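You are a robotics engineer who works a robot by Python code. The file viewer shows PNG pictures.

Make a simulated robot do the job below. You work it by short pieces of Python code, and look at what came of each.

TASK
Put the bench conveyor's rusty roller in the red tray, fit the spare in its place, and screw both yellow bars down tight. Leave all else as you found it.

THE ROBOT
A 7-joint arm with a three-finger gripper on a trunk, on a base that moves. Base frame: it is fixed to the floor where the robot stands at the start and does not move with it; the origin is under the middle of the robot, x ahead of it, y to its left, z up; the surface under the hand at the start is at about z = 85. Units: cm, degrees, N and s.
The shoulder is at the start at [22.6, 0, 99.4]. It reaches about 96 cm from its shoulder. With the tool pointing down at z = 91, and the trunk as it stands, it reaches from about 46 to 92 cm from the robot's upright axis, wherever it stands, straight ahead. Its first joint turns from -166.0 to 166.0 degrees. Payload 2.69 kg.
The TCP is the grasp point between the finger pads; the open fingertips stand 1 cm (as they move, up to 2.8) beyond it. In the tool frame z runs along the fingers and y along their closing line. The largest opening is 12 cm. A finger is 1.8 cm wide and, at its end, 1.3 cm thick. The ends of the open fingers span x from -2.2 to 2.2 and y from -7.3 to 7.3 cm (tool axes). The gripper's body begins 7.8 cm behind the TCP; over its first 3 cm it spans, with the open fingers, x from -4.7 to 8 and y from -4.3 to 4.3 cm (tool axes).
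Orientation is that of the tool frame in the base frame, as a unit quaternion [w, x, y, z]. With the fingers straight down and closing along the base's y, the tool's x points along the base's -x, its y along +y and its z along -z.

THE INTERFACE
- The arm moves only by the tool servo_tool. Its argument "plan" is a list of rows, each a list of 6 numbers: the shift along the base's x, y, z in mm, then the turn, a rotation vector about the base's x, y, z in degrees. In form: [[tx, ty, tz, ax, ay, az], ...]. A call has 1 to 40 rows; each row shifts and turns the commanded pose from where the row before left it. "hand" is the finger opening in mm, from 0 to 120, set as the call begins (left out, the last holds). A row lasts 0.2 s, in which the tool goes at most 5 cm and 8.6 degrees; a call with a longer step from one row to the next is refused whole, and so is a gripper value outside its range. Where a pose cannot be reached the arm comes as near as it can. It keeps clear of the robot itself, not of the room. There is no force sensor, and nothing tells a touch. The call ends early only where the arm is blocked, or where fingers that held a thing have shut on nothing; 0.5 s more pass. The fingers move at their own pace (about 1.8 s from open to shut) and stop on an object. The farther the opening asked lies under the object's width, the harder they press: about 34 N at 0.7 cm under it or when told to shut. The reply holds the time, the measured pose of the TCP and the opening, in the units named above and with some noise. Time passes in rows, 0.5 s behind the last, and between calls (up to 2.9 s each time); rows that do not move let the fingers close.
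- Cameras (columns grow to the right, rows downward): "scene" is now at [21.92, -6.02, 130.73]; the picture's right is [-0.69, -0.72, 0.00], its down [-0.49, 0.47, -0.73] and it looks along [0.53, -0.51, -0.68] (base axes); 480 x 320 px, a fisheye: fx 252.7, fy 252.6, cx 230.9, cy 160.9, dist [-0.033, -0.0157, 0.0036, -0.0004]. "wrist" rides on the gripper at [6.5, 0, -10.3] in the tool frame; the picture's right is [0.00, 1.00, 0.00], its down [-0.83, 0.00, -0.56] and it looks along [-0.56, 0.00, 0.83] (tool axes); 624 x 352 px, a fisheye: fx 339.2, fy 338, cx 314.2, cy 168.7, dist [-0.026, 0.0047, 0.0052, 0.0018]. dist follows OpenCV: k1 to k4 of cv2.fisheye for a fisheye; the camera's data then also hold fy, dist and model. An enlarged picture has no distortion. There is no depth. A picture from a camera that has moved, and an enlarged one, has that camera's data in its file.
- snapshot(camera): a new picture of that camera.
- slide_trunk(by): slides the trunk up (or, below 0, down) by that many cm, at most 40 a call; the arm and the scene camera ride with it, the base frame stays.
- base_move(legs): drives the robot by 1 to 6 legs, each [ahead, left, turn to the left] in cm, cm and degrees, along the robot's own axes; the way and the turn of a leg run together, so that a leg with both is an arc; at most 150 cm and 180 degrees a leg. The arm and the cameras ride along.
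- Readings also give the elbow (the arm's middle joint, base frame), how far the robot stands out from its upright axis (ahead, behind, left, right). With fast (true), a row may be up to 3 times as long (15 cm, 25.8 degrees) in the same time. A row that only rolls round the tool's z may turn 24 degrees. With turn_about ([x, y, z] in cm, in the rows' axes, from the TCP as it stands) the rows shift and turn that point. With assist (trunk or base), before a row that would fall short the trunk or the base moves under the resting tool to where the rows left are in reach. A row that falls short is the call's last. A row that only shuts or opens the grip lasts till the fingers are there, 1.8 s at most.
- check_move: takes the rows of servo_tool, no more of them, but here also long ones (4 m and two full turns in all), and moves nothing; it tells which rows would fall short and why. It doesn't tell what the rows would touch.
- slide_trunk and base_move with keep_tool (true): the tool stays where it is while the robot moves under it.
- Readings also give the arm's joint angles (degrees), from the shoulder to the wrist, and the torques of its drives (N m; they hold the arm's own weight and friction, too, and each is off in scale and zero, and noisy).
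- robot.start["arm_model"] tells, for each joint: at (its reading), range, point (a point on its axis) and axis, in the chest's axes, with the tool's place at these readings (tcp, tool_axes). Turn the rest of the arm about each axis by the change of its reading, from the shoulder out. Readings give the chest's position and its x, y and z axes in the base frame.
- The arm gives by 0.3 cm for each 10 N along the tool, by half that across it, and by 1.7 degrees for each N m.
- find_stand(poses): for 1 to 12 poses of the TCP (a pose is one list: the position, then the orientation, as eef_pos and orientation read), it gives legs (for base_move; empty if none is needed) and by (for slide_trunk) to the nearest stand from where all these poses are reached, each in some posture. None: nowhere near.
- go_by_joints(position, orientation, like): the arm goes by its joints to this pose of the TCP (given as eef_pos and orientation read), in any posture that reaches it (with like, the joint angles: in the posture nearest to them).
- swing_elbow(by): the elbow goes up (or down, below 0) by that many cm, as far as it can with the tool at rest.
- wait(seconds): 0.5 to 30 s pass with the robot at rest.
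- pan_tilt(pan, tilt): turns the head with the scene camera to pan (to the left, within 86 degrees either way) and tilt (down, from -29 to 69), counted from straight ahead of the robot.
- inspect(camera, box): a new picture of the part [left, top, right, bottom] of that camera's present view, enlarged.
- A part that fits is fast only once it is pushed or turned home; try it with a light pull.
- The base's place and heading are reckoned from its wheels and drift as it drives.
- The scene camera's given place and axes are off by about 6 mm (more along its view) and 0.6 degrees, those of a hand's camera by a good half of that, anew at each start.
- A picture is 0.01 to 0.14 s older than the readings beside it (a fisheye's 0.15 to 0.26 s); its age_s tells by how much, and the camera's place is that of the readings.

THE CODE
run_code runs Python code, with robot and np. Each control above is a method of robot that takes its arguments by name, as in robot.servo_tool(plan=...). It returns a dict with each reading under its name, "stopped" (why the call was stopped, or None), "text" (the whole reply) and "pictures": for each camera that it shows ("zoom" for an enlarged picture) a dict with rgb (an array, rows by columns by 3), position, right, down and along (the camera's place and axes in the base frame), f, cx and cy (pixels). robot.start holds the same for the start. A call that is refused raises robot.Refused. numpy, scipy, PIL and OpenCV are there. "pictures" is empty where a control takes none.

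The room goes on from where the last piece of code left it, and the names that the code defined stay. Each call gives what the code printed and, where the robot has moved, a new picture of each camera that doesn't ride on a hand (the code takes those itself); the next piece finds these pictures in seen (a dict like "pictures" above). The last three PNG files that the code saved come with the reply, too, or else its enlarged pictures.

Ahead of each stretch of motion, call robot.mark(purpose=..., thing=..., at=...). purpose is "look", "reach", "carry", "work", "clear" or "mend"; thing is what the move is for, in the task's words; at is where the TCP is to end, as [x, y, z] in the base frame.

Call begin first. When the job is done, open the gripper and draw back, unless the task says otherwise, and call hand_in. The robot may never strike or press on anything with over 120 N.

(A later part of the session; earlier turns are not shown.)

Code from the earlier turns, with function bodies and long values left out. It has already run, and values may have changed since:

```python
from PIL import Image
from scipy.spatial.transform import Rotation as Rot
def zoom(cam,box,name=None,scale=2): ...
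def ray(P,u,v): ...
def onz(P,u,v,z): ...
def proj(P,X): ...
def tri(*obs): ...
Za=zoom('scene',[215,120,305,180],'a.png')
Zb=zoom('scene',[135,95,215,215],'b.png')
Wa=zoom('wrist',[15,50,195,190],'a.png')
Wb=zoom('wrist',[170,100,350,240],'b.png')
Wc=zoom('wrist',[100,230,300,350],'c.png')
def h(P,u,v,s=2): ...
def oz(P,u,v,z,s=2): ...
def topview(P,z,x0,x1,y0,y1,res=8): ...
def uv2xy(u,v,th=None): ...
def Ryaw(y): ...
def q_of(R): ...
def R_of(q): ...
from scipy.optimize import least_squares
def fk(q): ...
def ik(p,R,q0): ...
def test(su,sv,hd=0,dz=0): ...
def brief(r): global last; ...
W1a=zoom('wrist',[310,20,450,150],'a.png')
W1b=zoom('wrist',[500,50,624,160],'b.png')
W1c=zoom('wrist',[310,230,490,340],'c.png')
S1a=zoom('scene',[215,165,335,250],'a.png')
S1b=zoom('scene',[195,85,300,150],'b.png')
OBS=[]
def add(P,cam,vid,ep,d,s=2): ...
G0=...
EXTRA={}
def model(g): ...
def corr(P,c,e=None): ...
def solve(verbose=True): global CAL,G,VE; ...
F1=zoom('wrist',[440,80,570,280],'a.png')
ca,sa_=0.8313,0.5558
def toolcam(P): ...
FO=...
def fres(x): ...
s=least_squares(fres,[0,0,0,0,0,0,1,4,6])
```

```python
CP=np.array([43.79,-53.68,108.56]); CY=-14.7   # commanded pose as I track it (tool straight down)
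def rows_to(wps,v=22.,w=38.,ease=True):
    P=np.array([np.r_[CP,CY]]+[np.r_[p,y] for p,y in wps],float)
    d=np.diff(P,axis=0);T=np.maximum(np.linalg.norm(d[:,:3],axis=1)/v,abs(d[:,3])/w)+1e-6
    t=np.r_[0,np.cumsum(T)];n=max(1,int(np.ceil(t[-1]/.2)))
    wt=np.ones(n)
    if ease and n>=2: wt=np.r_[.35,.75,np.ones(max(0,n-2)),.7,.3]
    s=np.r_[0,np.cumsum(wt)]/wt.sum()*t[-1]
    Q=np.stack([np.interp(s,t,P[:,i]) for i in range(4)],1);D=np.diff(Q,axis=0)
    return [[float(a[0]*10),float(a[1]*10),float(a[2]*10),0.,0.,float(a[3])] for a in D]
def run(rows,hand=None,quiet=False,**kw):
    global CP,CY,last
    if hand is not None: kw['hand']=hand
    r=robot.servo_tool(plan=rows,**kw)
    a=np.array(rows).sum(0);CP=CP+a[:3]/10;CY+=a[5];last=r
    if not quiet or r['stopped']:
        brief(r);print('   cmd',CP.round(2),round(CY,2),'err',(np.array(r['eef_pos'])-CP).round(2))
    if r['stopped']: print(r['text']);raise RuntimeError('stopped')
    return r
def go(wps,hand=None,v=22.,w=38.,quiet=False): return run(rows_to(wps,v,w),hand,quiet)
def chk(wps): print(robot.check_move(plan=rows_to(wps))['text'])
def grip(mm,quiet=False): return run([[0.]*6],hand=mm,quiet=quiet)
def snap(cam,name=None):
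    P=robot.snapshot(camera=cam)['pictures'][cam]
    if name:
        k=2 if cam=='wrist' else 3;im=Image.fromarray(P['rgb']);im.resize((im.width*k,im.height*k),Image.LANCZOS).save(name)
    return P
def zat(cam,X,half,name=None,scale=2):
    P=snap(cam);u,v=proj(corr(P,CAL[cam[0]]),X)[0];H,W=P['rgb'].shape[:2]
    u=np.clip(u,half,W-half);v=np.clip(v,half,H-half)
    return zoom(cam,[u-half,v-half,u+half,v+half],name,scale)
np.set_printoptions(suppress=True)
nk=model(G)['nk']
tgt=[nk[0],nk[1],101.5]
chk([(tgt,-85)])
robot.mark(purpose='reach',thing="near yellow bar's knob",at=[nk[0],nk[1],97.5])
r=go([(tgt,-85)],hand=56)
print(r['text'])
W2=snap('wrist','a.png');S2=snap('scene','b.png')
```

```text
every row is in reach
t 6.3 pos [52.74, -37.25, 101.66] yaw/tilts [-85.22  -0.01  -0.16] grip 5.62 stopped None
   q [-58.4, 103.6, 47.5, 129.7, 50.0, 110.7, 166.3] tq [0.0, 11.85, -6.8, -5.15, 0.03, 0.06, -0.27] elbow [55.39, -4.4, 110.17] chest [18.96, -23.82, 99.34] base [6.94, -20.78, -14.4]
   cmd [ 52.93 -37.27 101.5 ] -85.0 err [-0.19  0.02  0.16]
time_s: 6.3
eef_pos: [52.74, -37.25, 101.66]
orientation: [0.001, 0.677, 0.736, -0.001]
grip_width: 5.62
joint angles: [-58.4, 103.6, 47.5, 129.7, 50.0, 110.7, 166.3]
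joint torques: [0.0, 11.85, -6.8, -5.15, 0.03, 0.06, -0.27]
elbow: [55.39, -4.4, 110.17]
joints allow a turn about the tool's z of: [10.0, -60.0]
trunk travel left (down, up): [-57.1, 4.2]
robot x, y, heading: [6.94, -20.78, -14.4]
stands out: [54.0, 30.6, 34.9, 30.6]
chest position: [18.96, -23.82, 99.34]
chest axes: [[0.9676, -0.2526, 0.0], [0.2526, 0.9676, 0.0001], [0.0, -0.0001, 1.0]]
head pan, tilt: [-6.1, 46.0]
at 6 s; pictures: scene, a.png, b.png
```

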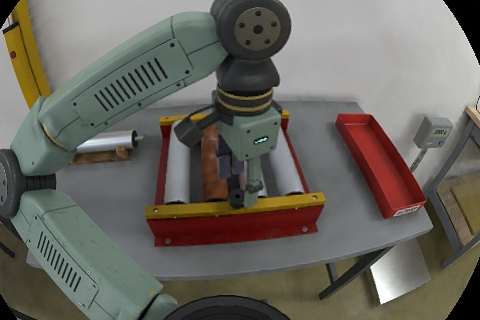

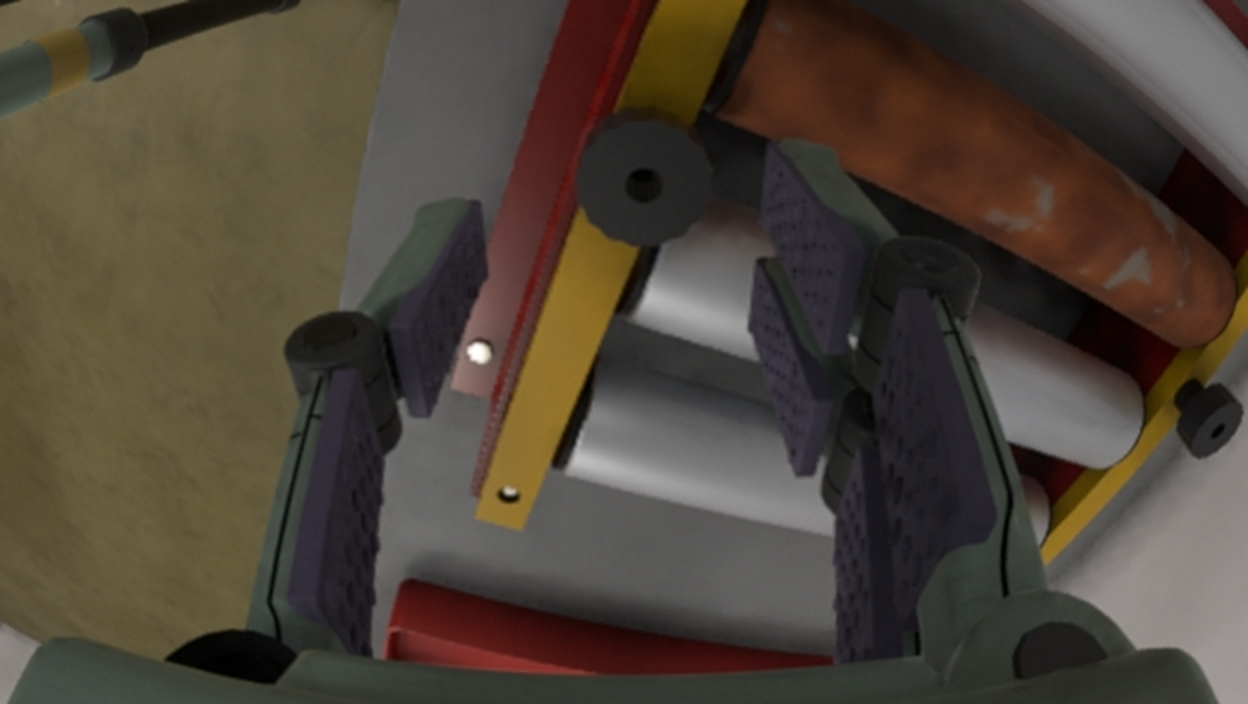

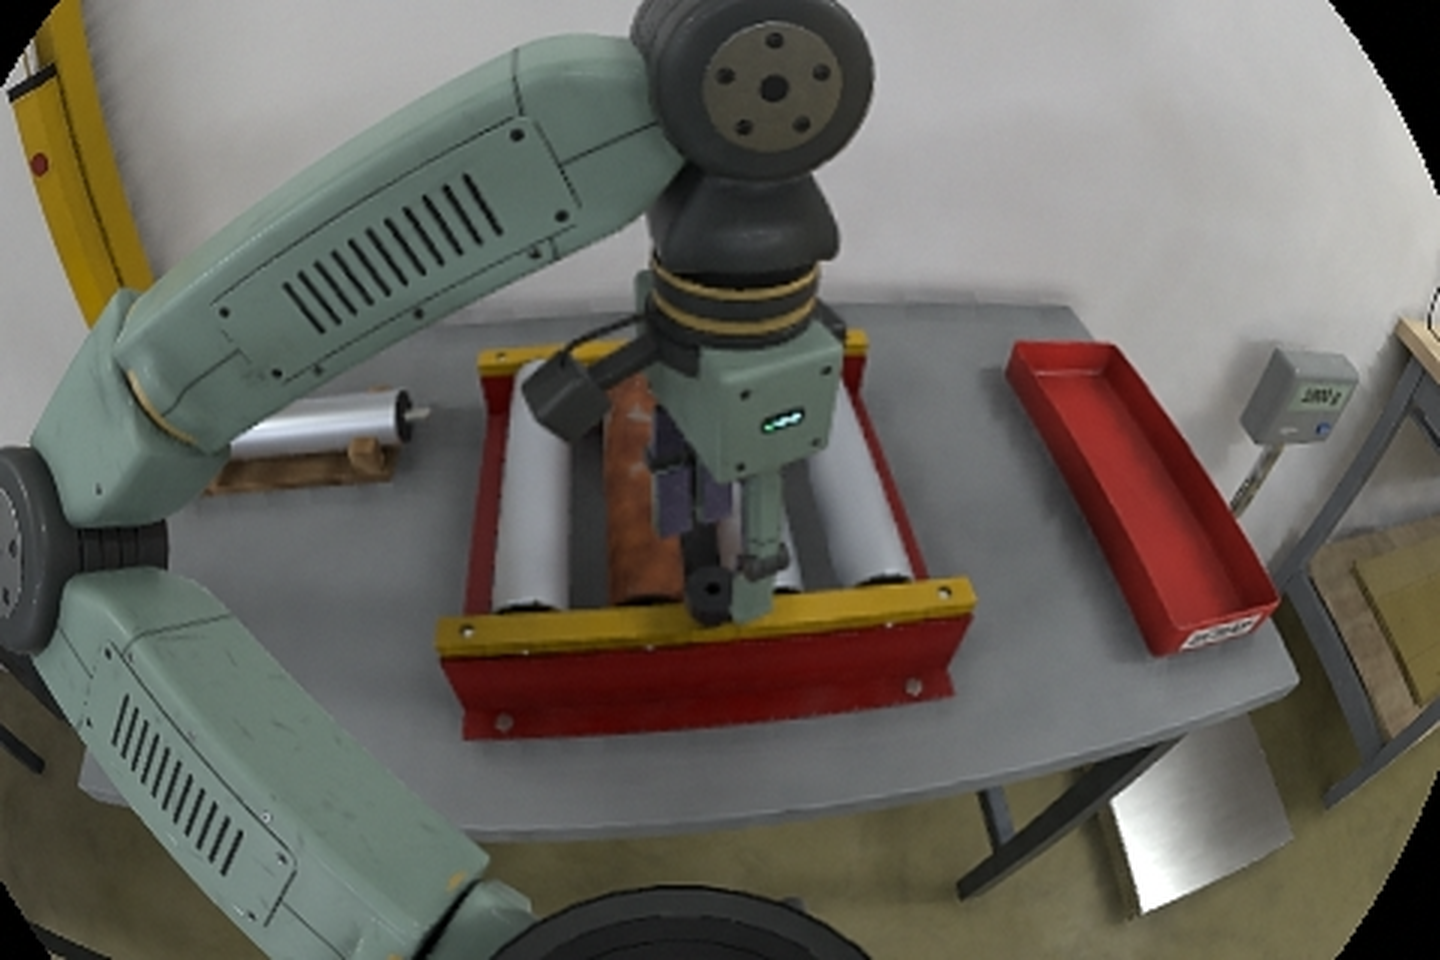

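```python
W2a=zoom('wrist',[270,40,430,200],'a.png')
W2b=zoom('wrist',[195,150,315,275],'b.png')
W2c=zoom('wrist',[560,170,624,250],'c.png')
print(W2a['position'],W2a['right'],W2a['along'])
```

```text
[ 52.31 -30.98 111.86] [ 0.9959  0.0899 -0.0001] [ 0.0499 -0.5554 -0.8301]
at 6 s; pictures: a.png, b.png, c.png
```

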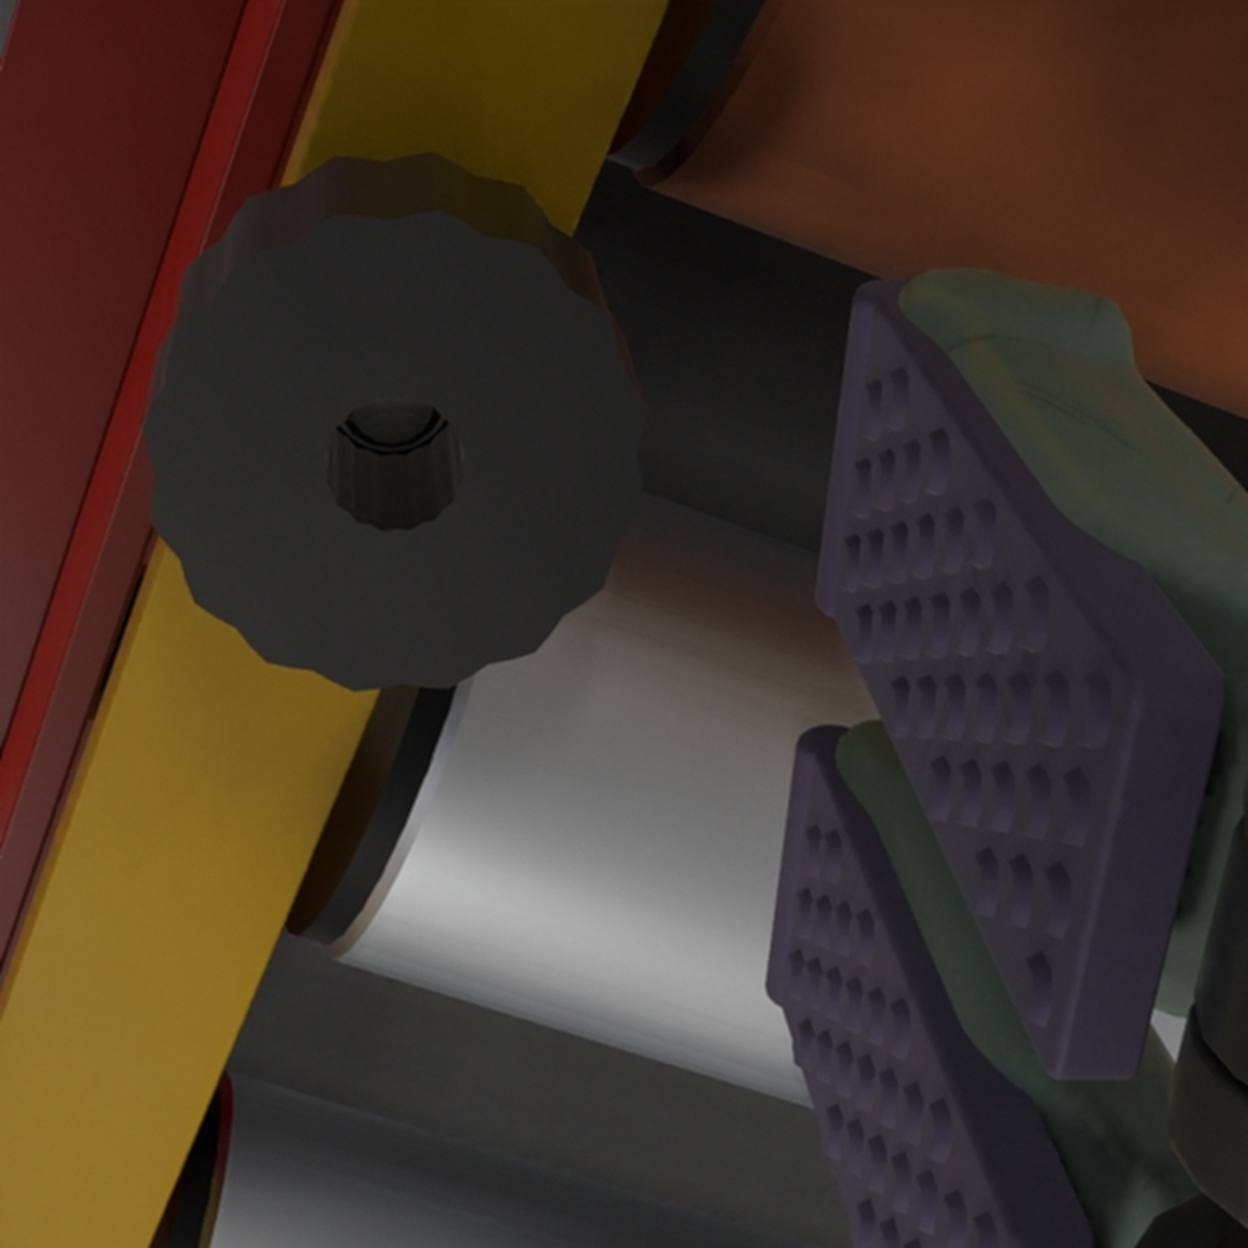

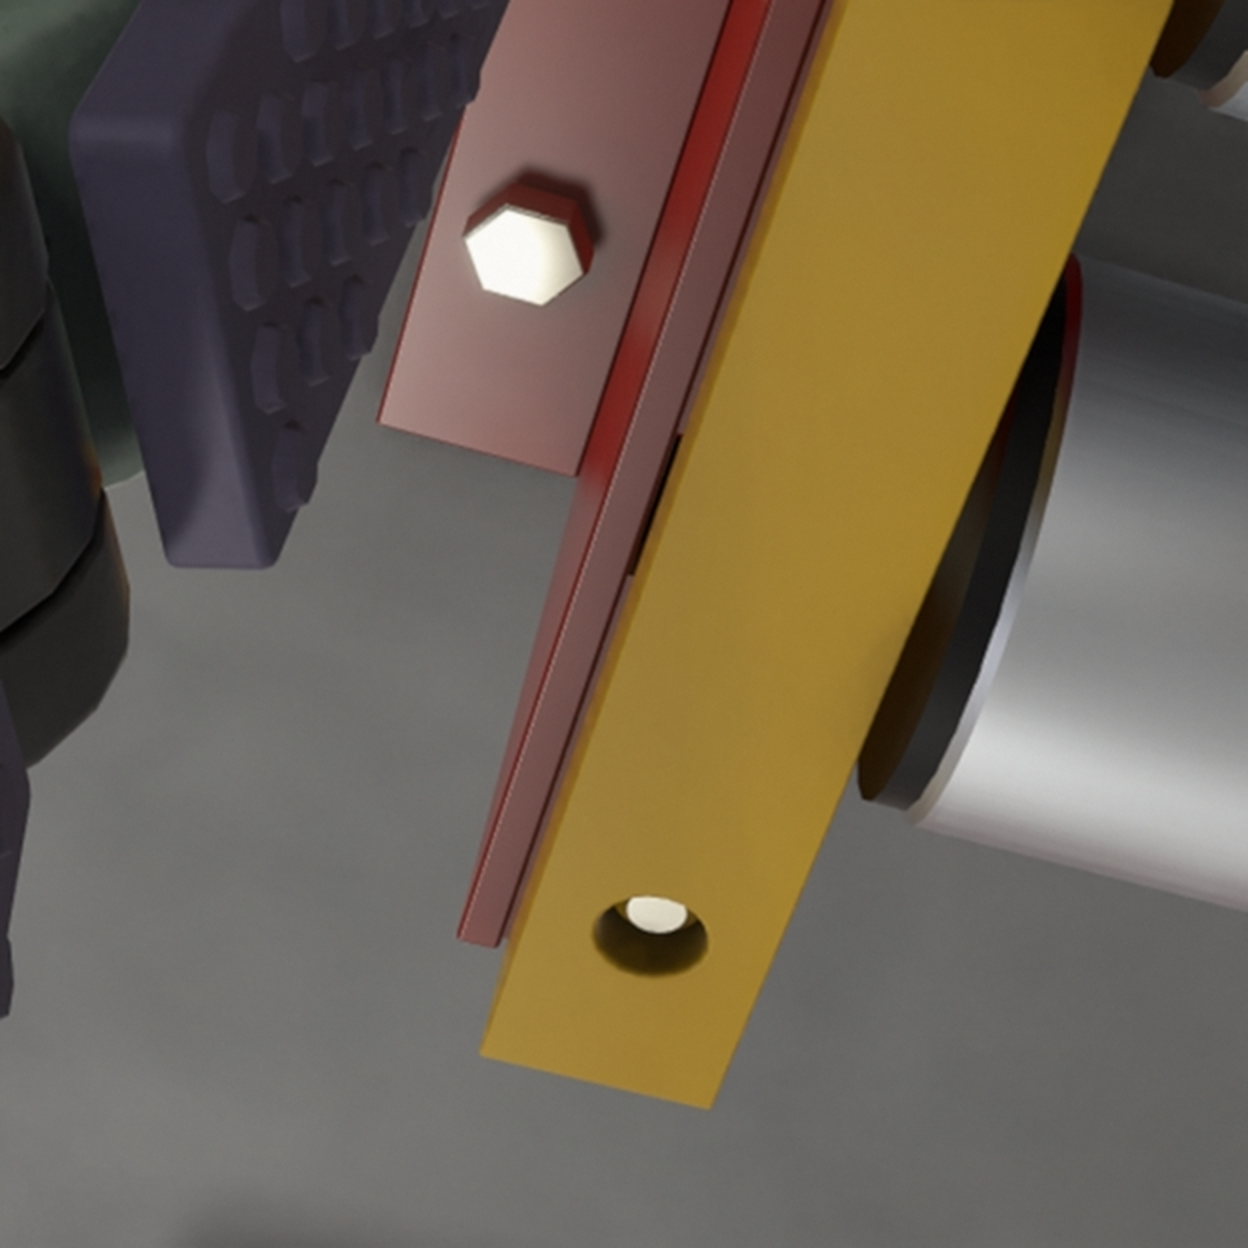

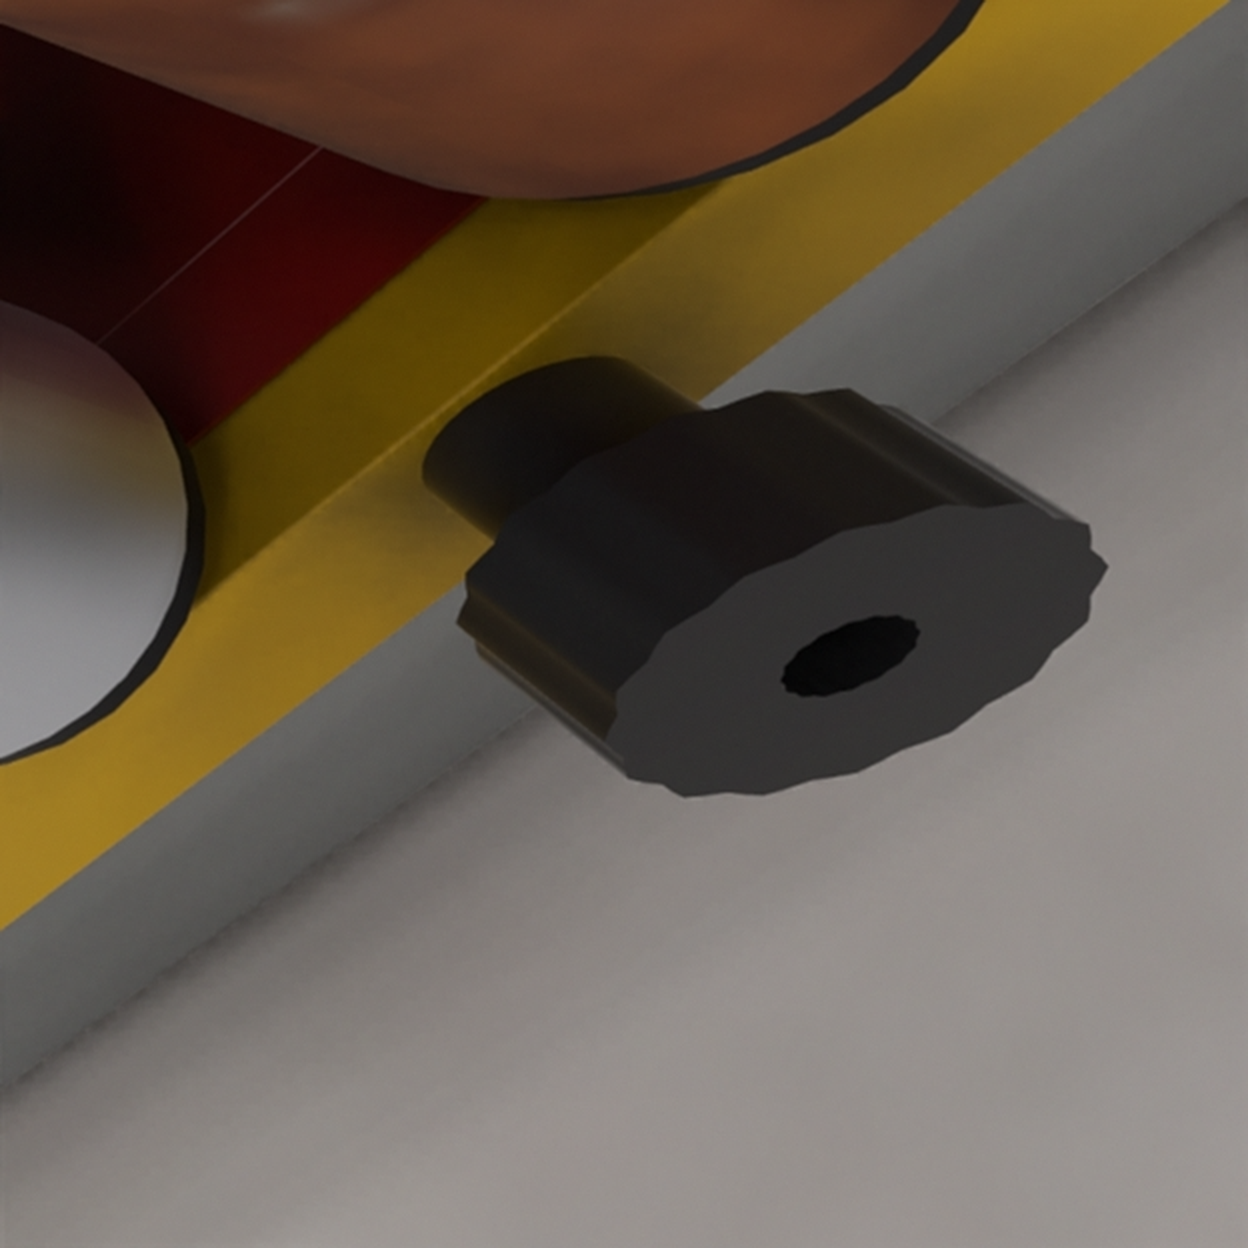

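```python
S2a=zoom('scene',[135,180,225,255],'a.png')
S2b=zoom('scene',[110,100,200,170],'b.png')
S2c=zoom('scene',[205,145,275,215],'c.png')
print(S2a['position'],S2a['right'],S2a['along'])
```

```text
[ 29.72 -27.56 130.2 ] [-0.354  -0.9352 -0.0001] [ 0.6492 -0.2457 -0.7198]
at 6 s; pictures: a.png, b.png, c.png
```

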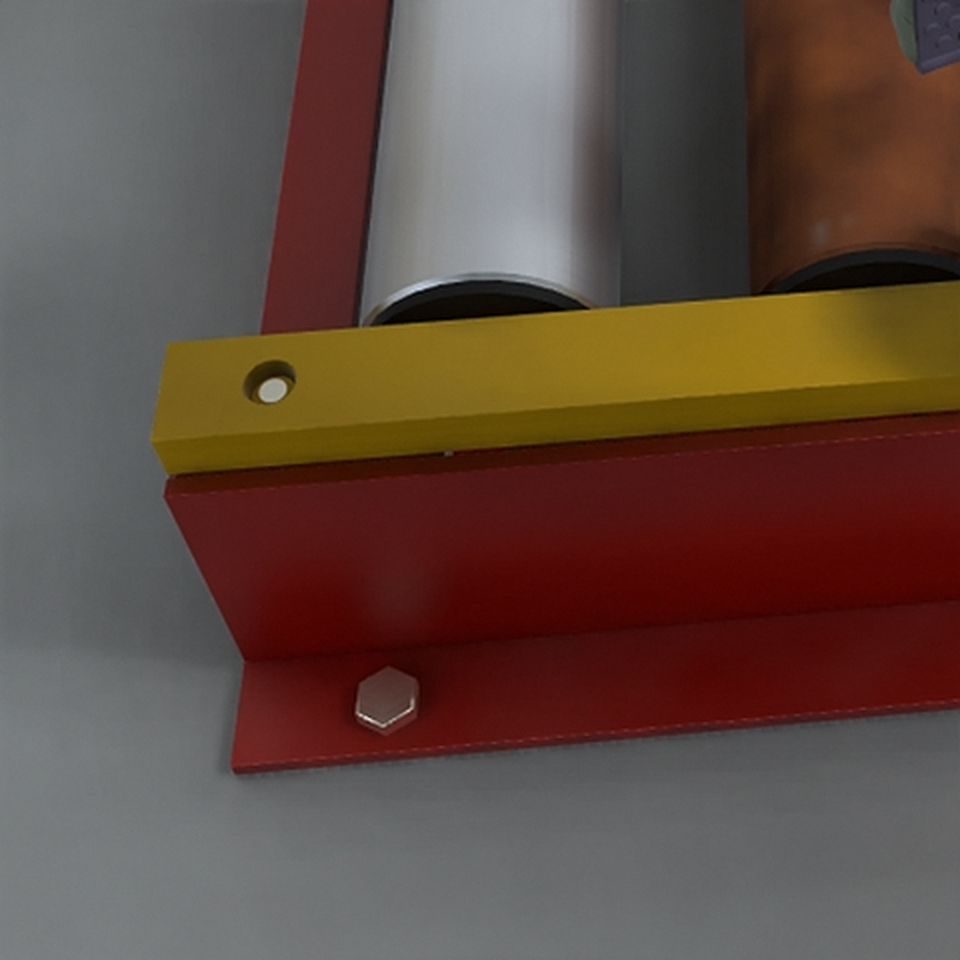

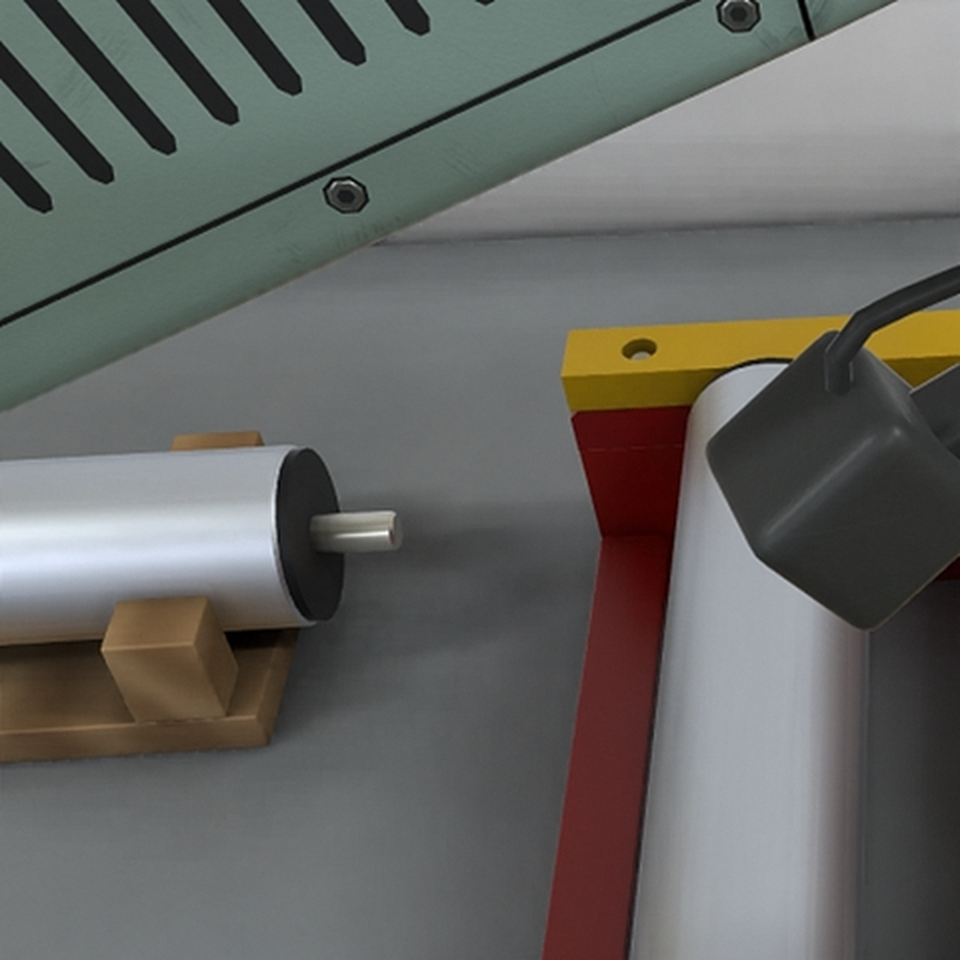

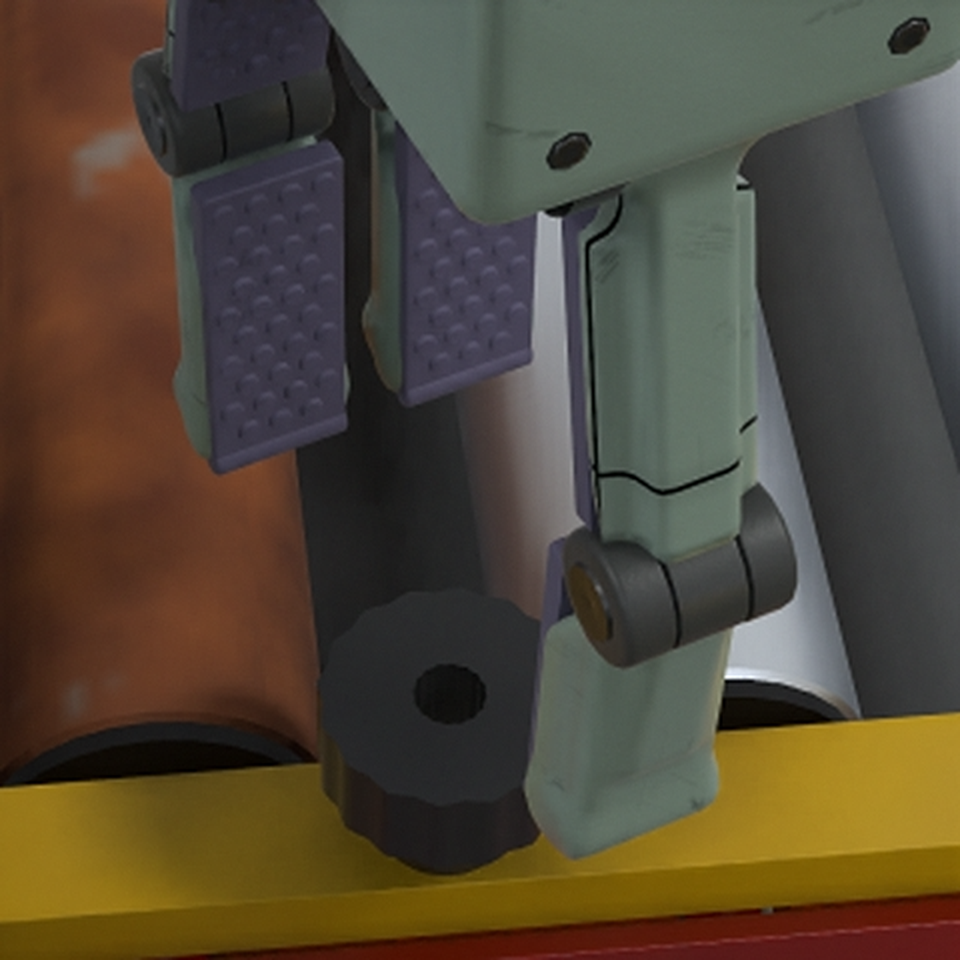

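```python
add(W2a,'w','W2',1,{'nk':(396,465)})
add(W2b,'w','W2',1,{'bR':(525,254),'flR':(379,422),'rtR':(459,938),'nRo':(481,1056),'nRi':(711,1109),'nRh':(651,936)})
add(W2c,'w','W2',1,{'fk':(851,656)})
add(S2a,'s','S2',1,{'nLh':(270,382),'nLi':(168,343),'nLo':(151,441),'rtL':(165,496),'bL':(386,697),'flL':(232,767)})
add(S2b,'s','S2',1,{'fLh':(639,349),'fLo':(569,331),'fLi':(562,377)})
add(S2c,'s','S2',1,{'nk':(450,693)})
# tool-fixed points: middles of the fingertip edges
TO=[(F1,319,257,1.3,6.03,'o'),(F1,226,553,-1.3,6.03,'o'),(Wa,1076,793,0,-6.03,'o'),(W2a,838,448,1.3,2.81,'c'),(W2a,785,863,-1.3,2.81,'c')]
def solve(verbose=True):
    global G,CAL,VE,ZT
    keys=list(G0);vids=sorted({o[5] for o in OBS});n=len(keys)
    def unpack(x):
        return dict(zip(keys,x[:n])),{'w':x[n:n+6],'s':x[n+6:n+12]},x[n+12:n+15],{v:x[n+15+6*i:n+21+6*i] for i,v in enumerate(vids)}
    def res(x):
        g,c,dr,ve=unpack(x);m=model(g);r=[]
        for nm,P,u,v,cam,vid,ep in OBS:
            X=m[nm]
            if ep==0: X=Rot.from_euler('z',dr[2],degrees=True).apply(X)+[dr[0],dr[1],0]
            r+=list((proj(corr(P,c[cam],ve[vid]),X)[0]-[u,v])/0.7)
        for P,u,v,xx,yy,k in TO:
            _,uu,vv=h(P,u,v)
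            r+=list((proj(corr(toolcam(P),c['w']),[xx,yy,g['zt'+k]])[0]-[uu,vv])/(P['f']*.004))
        r+=[(g['zto']-.95)/.08,(g['ztc']-2.6)/.3]
        r+=list(c['w']/[.3,.3,.4,.35,.35,.35])+list(c['s']/[.5,.5,.8,.6,.6,.6])+list(dr/[.7,.7,.7])
        for v in vids: r+=list(ve[v]/([.08,.08,.08,.08,.08,.08] if v[0]=='W' else [.05,.05,.05,.08,.08,.08]))
        return np.array(r)
    s=least_squares(res,np.r_[[G.get(k,G0[k]) for k in keys],CAL['w'],CAL['s'],np.zeros(3+6*len(vids))])
    G,CAL,dr,VE=unpack(s.x);sd=np.sqrt(np.diag(np.linalg.pinv(s.jac.T@s.jac)))
    if verbose:
        print({k:(round(float(G[k]),2),round(float(sd[i]),2)) for i,k in enumerate(keys)})
        print('cal w',CAL['w'].round(2),sd[n:n+6].round(2));print('cal s',CAL['s'].round(2),'drift',dr.round(2))
        print({v:VE[v].round(2).tolist() for v in vids})
        e=s.fun[:2*len(OBS)].reshape(-1,2)*.7;print('rms',e.std().round(2),[(o[0],o[5],a.round(1).tolist()) for o,a in zip(OBS,e) if abs(a).max()>1.4],'tool',s.fun[2*len(OBS):2*len(OBS)+2*len(TO)].round(1))
        m=model(G);print('nk',m['nk'].round(2),'fk',m['fk'].round(2))
G0.update(zto=1.,ztc=2.7)
solve()
Q=corr(W2a,CAL['w'],VE['W2'])
a,b=onz(*h(Q,143,430),G['zk']),onz(*h(Q,645,470),G['zk']);print('knob dia',np.linalg.norm(a-b))
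a,b=onz(*h(Q,327,462),G['zk']),onz(*h(Q,466,462),G['zk']);print('bore dia',np.linalg.norm(a-b))
def onvert(P,u,v,xy):
    o,d=ray(P,u,v);t=((np.array(xy[:2])-o[:2])@d[:2])/(d[:2]@d[:2]);return o+t*d
print('stud top',onvert(*h(Q,393,400),model(G)['nk']))
Q=corr(W2c,CAL['w'],VE['W2']);p=onz(*h(Q,608,738),G['zk']);print('head bottom',onvert(*h(Q,457,622),p),p)
```

```text
{'cx': (66.62, 0.11), 'cy': (-40.8, 0.07), 'th': (-14.81, 0.18), 'D': (13.73, 0.06), 'Lb': (16.87, 0.07), 'Hh': (14.91, 0.07), 'wb': (1.03, 0.01), 'zb': (93.19, 0.14), 'zk': (96.0, 0.13), 'Db': (16.42, 0.07), 'Lbo': (13.91, 0.06), 'zbo': (85.93, 0.16), 'Df': (17.37, 0.08), 'zf': (85.49, 0.16), 'Dr': (15.18, 0.07), 'zr': (91.99, 0.14), 'zto': (0.95, 0.08), 'ztc': (2.59, 0.12)}
cal w [ 0.11  0.12  0.63 -0.22  0.1  -0.14] [0.04 0.05 0.08 0.06 0.11 0.15]
cal s [-0.56 -0.78 -0.31 -0.16  0.06 -0.44] drift [-0.    0.07 -0.35]
{'S0': [0.01, 0.01, 0.02, -0.0, 0.03, 0.03], 'S1': [0.0, -0.02, -0.01, -0.0, -0.01, -0.02], 'S2': [0.0, 0.01, -0.01, 0.01, -0.01, -0.0], 'W0': [-0.02, -0.03, 0.01, -0.0, 0.01, -0.01], 'W1': [0.05, -0.01, 0.04, -0.02, -0.04, -0.06], 'W2': [-0.06, 0.03, -0.06, 0.03, 0.01, 0.04]}
rms 0.39 [] tool [ 0.1 -0.2  0.4 -0.4  0.5  0.7 -0.3 -0.1 -0.1  0.2]
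nk [ 53.35 -37.29  96.  ] fk [ 79.89 -44.31  96.  ]
knob dia 3.346208208977686
bore dia 0.9250110395582768
stud top [ 53.35481752 -37.2901954   94.76934369]
head bottom [ 78.59546915 -45.40779494  94.61439993] [ 78.60838669 -45.38364819  95.99774039]
at 6 s; pictures: none, as the robot has not moved
```

```python
r=go([([53.42,-37.26,97.2],-85)],v=10)
r=grip(24)
W3=zoom('wrist',[230,60,410,240],'a.png');print(W3['position'])
S3=zoom('scene',[205,160,275,230],'b.png')
```

```text
t 7.6 pos [53.47, -37.27, 97.24] yaw/tilts [-85.06   0.08   0.08] grip 5.62 stopped None
   q [-58.8, 99.2, 52.3, 134.2, 55.5, 108.7, 166.0] tq [-0.08, 11.43, -7.18, -4.59, 0.13, -0.06, -0.27] elbow [55.97, -3.73, 107.21] chest [18.96, -23.81, 99.35] base [6.94, -20.78, -14.4]
   cmd [ 53.42 -37.26  97.2 ] -85.0 err [ 0.05 -0.01  0.04]
t 8.6 pos [53.46, -37.28, 97.24] yaw/tilts [-85.22   0.    -0.  ] grip 3.31 stopped None
   q [-58.8, 99.2, 52.3, 134.2, 55.5, 108.8, 166.1] tq [0.2, 11.44, -6.84, -5.0, 0.1, 0.04, -0.27] elbow [55.97, -3.73, 107.21] chest [18.96, -23.81, 99.35] base [6.94, -20.78, -14.4]
   cmd [ 53.42 -37.26  97.2 ] -85.0 err [ 0.04 -0.02  0.04]
[ 52.78 -30.78 107.45]
at 9 s; pictures: scene, a.png, b.png
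```

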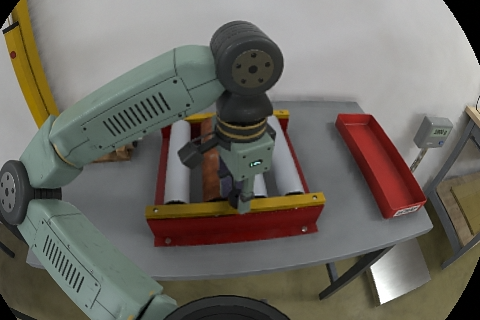

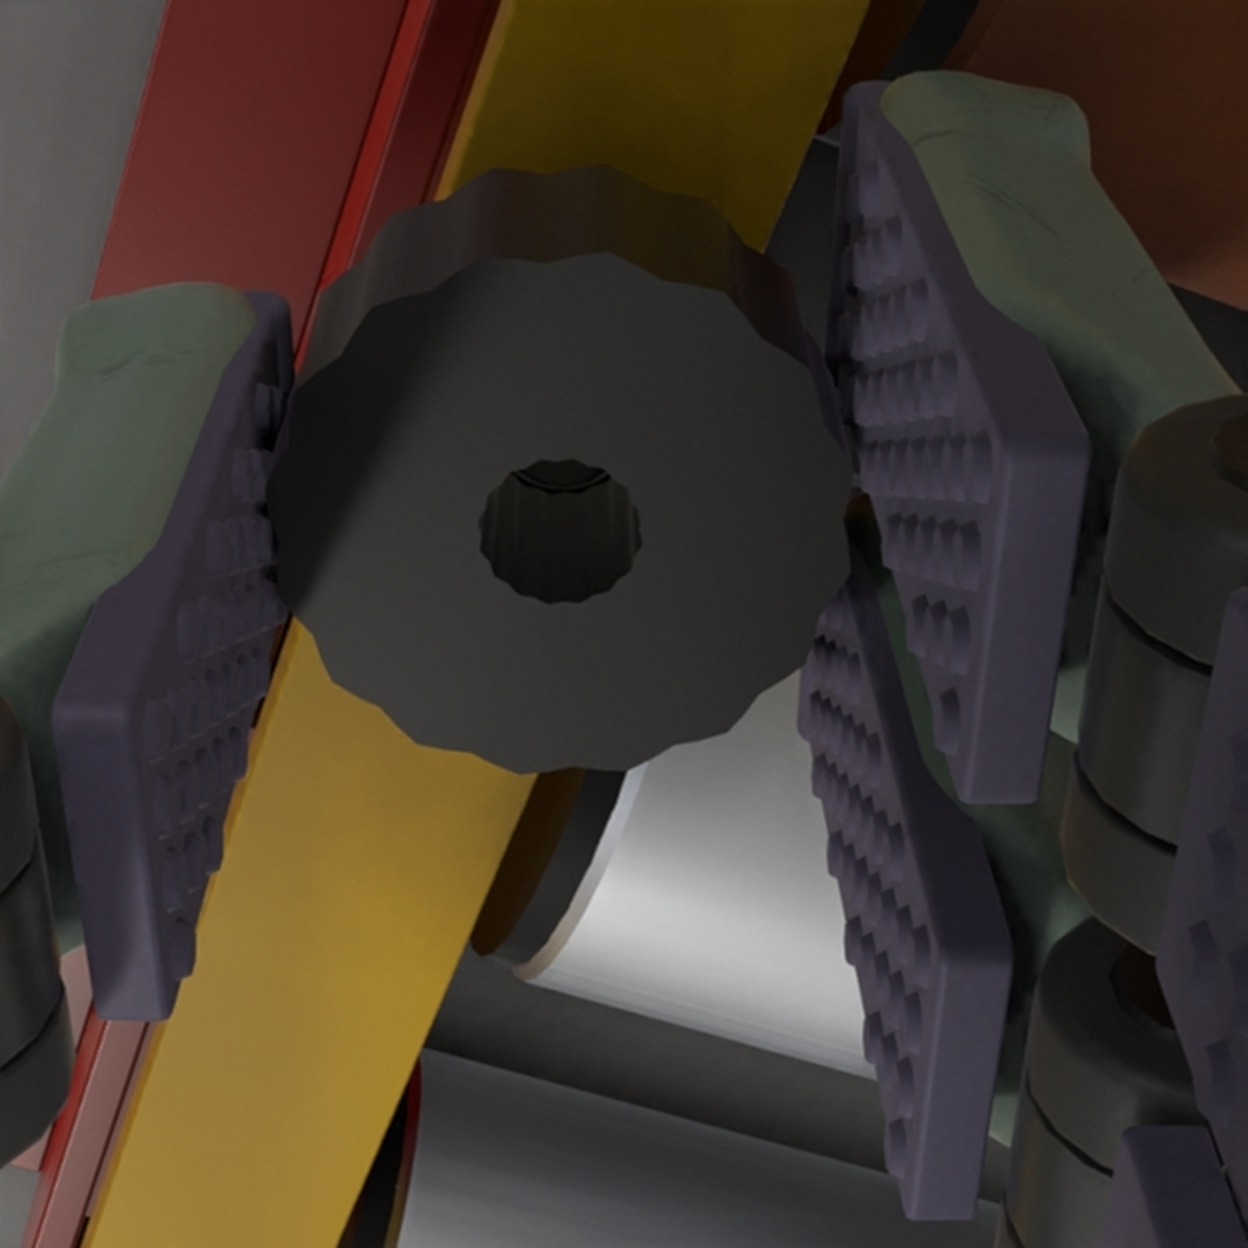

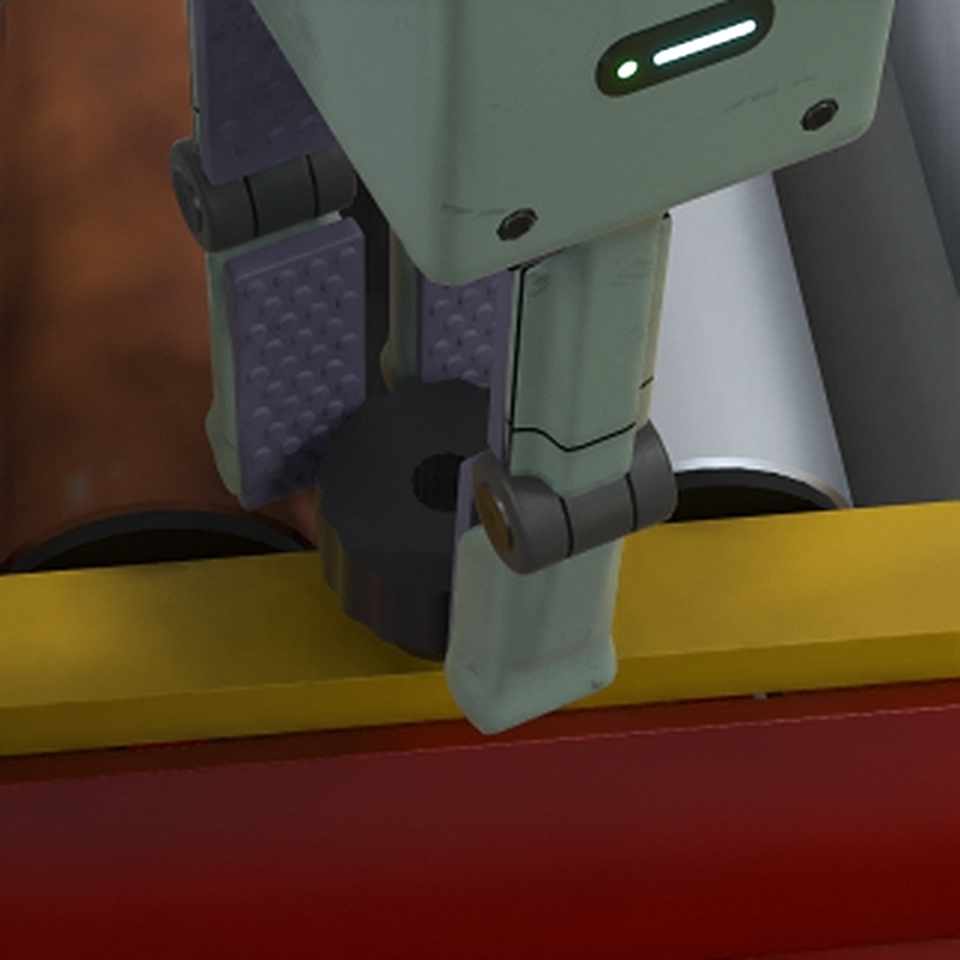

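```python
def knob_tool(P,u,v,zt):
    o,d=ray(*h(corr(toolcam(P),CAL['w']),u,v));return (o+d*(zt-o[2])/d[2]).round(3)
print(knob_tool(W3,560,531,1.2))
robot.mark(purpose='work',thing="near yellow bar's knob",at=[53.4,-37.3,97.4])
r=run([[0,0,0,0,0,a] for a in(3,6,10,14,18,20,20,18,11)])
W4=zoom('wrist',[230,60,410,240],'a.png');print(W4['position'])
S4=zoom('scene',[205,160,275,230],'b.png')
W4f=snap('wrist','c.png')
```

```text
[0.113 0.005 1.2  ]
t 10.8 pos [53.52, -37.22, 97.28] yaw/tilts [35.17 -0.22  0.07] grip 3.31 stopped None
   q [-68.0, 111.6, 56.3, 134.3, 51.3, 96.6, 55.1] tq [0.79, 10.42, -7.4, -5.86, -0.18, -0.92, -0.28] elbow [50.62, -1.63, 114.25] chest [18.97, -23.79, 99.39] base [6.94, -20.78, -14.4]
   cmd [ 53.42 -37.26  97.2 ] 35.0 err [0.1  0.04 0.08]
[ 48.07 -40.98 107.54]
at 11 s; pictures: scene, a.png, b.png, c.png
```

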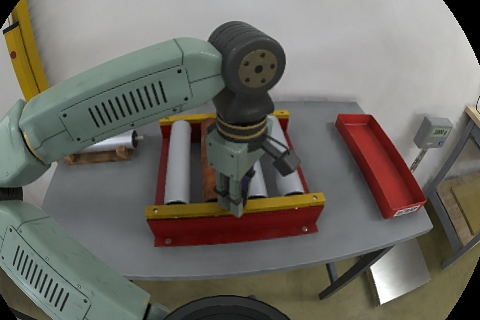

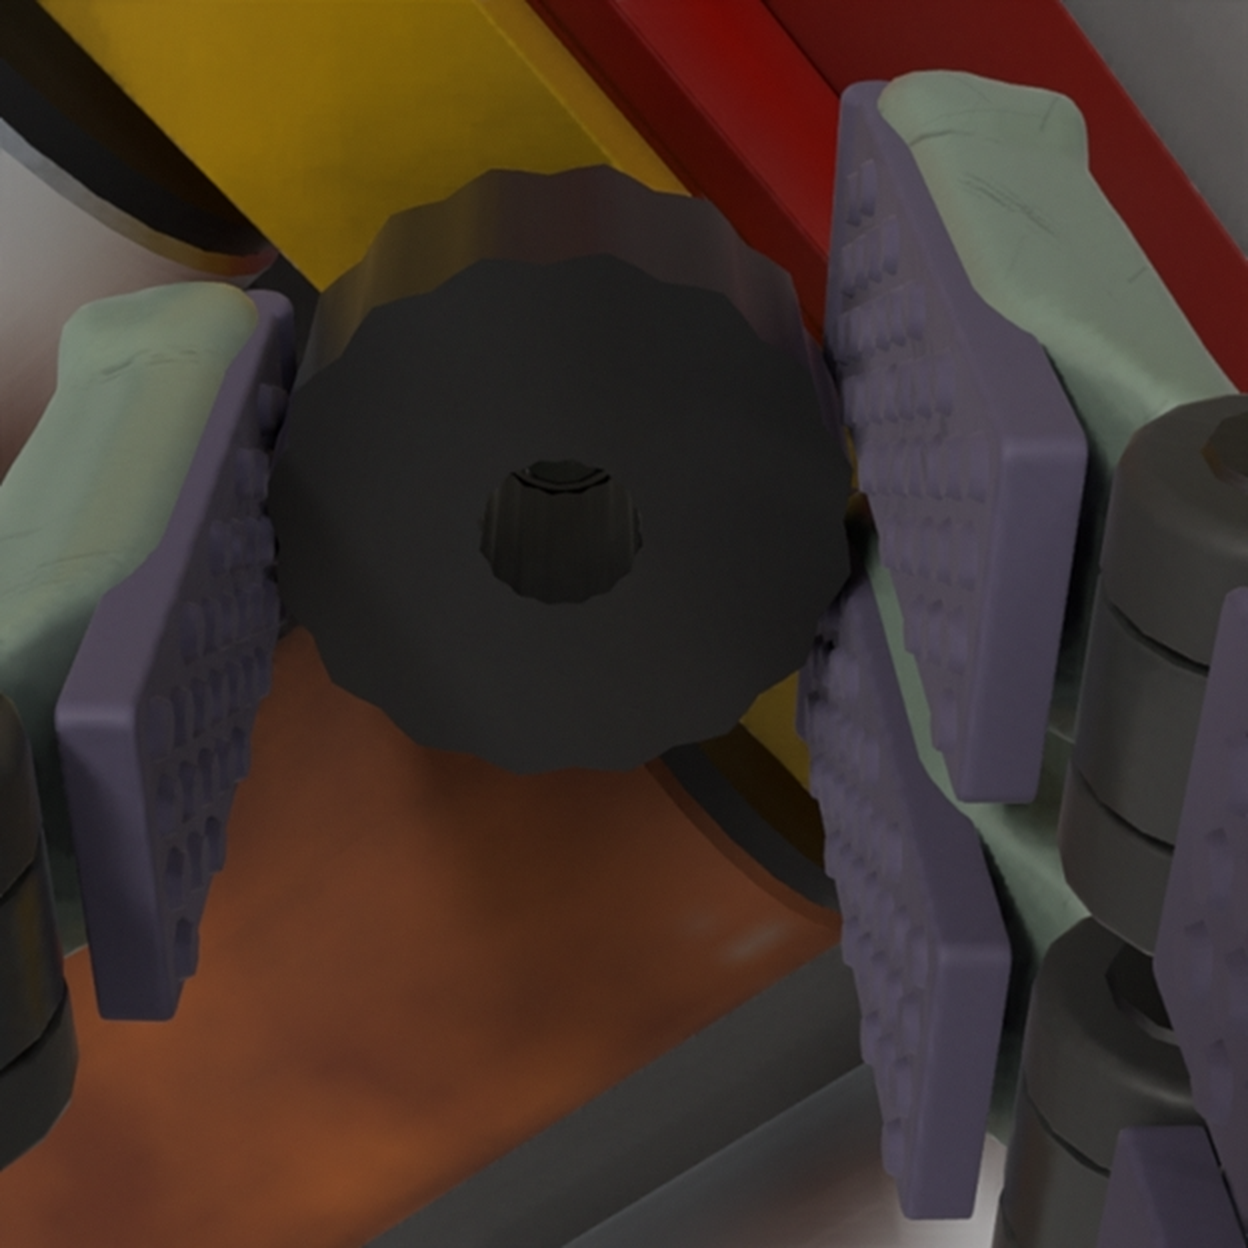

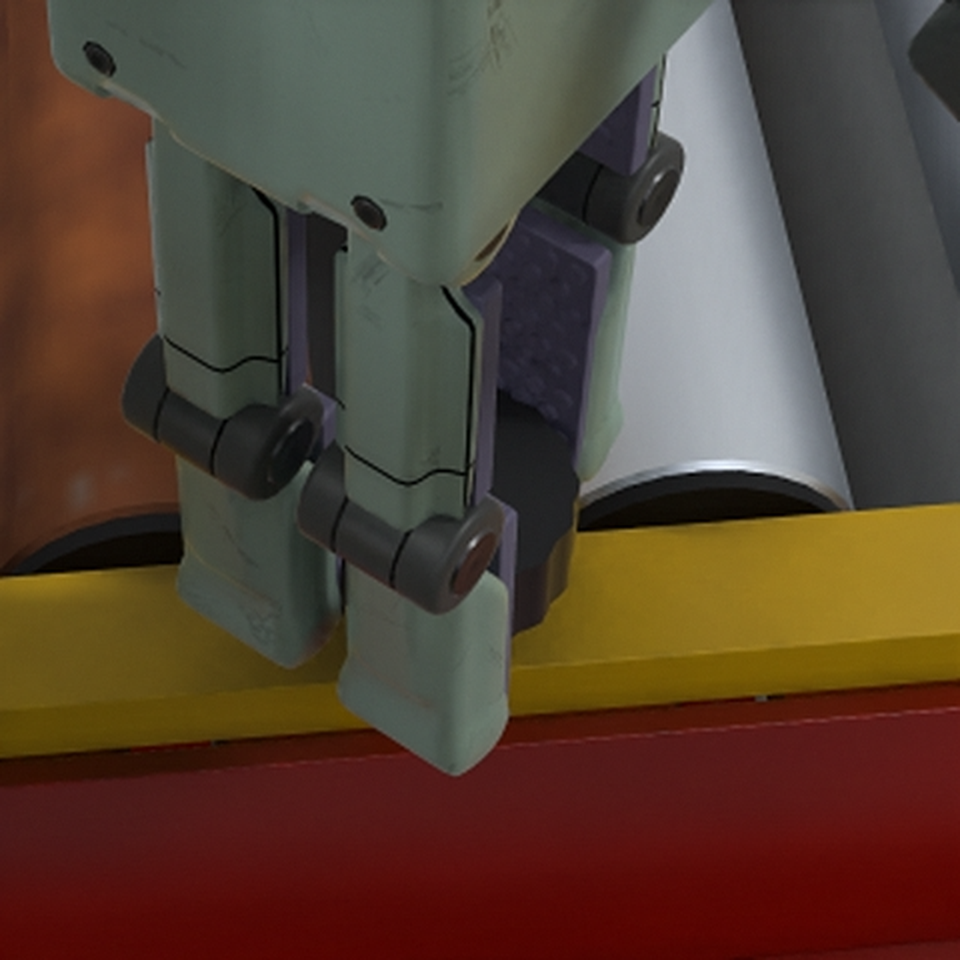

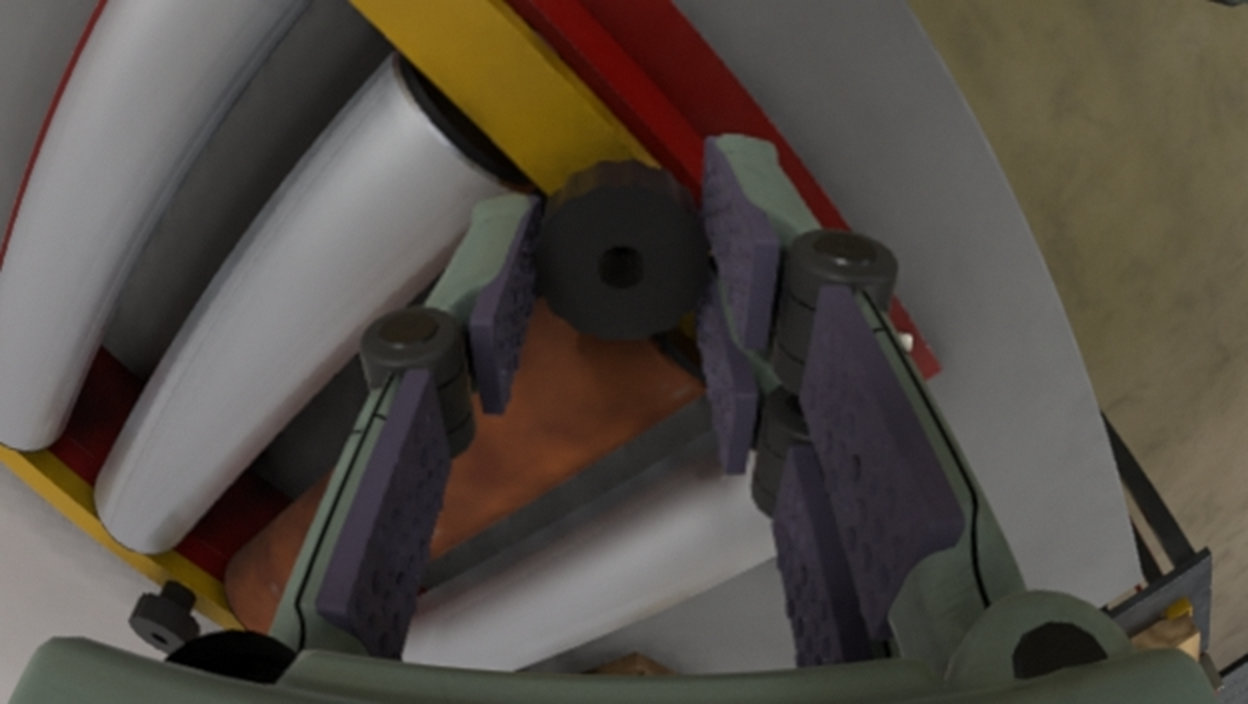

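```python
W4b=zoom('wrist',[50,275,125,345],'c.png')
def roll_rows(total,dz=0.,dxy=(0,0),step=21.):
    s=np.sign(total);T=abs(total)
    n=max(0,int(np.ceil((T-44)/step)))
    a=[7,15]+[(T-44)/n]*n+[15,7] if T>50 else [T/np.ceil(T/7)]*int(np.ceil(T/7))
    rows=[[0.,0.,0.,0.,0.,float(s*x)] for x in a]
    for i in(0,-1):
        rows[i][2]+=dz*5;rows[i][0]+=dxy[0]*5;rows[i][1]+=dxy[1]*5
    return rows
r=run(roll_rows(215,dz=.2,dxy=(.05,.03)))
W5=zoom('wrist',[230,60,410,240],'a.png');print(W5['position'])
S5=zoom('scene',[205,160,275,230],'b.png')
```

```text
t 13.8 pos [53.29, -37.22, 97.2] yaw/tilts [-109.7     0.16    0.03] grip 3.31 stopped None
   q [-70.5, 115.2, 57.0, 134.0, 49.4, 93.4, -157.3] tq [0.75, 9.64, -7.51, -7.66, 0.29, -1.13, -0.28] elbow [49.03, -1.71, 116.41] chest [18.99, -23.71, 99.31] base [6.94, -20.78, -14.4]
   cmd [ 53.47 -37.23  97.4 ] 250.0 err [-0.18  0.01 -0.2 ]
[ 55.53 -31.17 107.53]
at 14 s; pictures: scene, c.png, a.png, b.png
```

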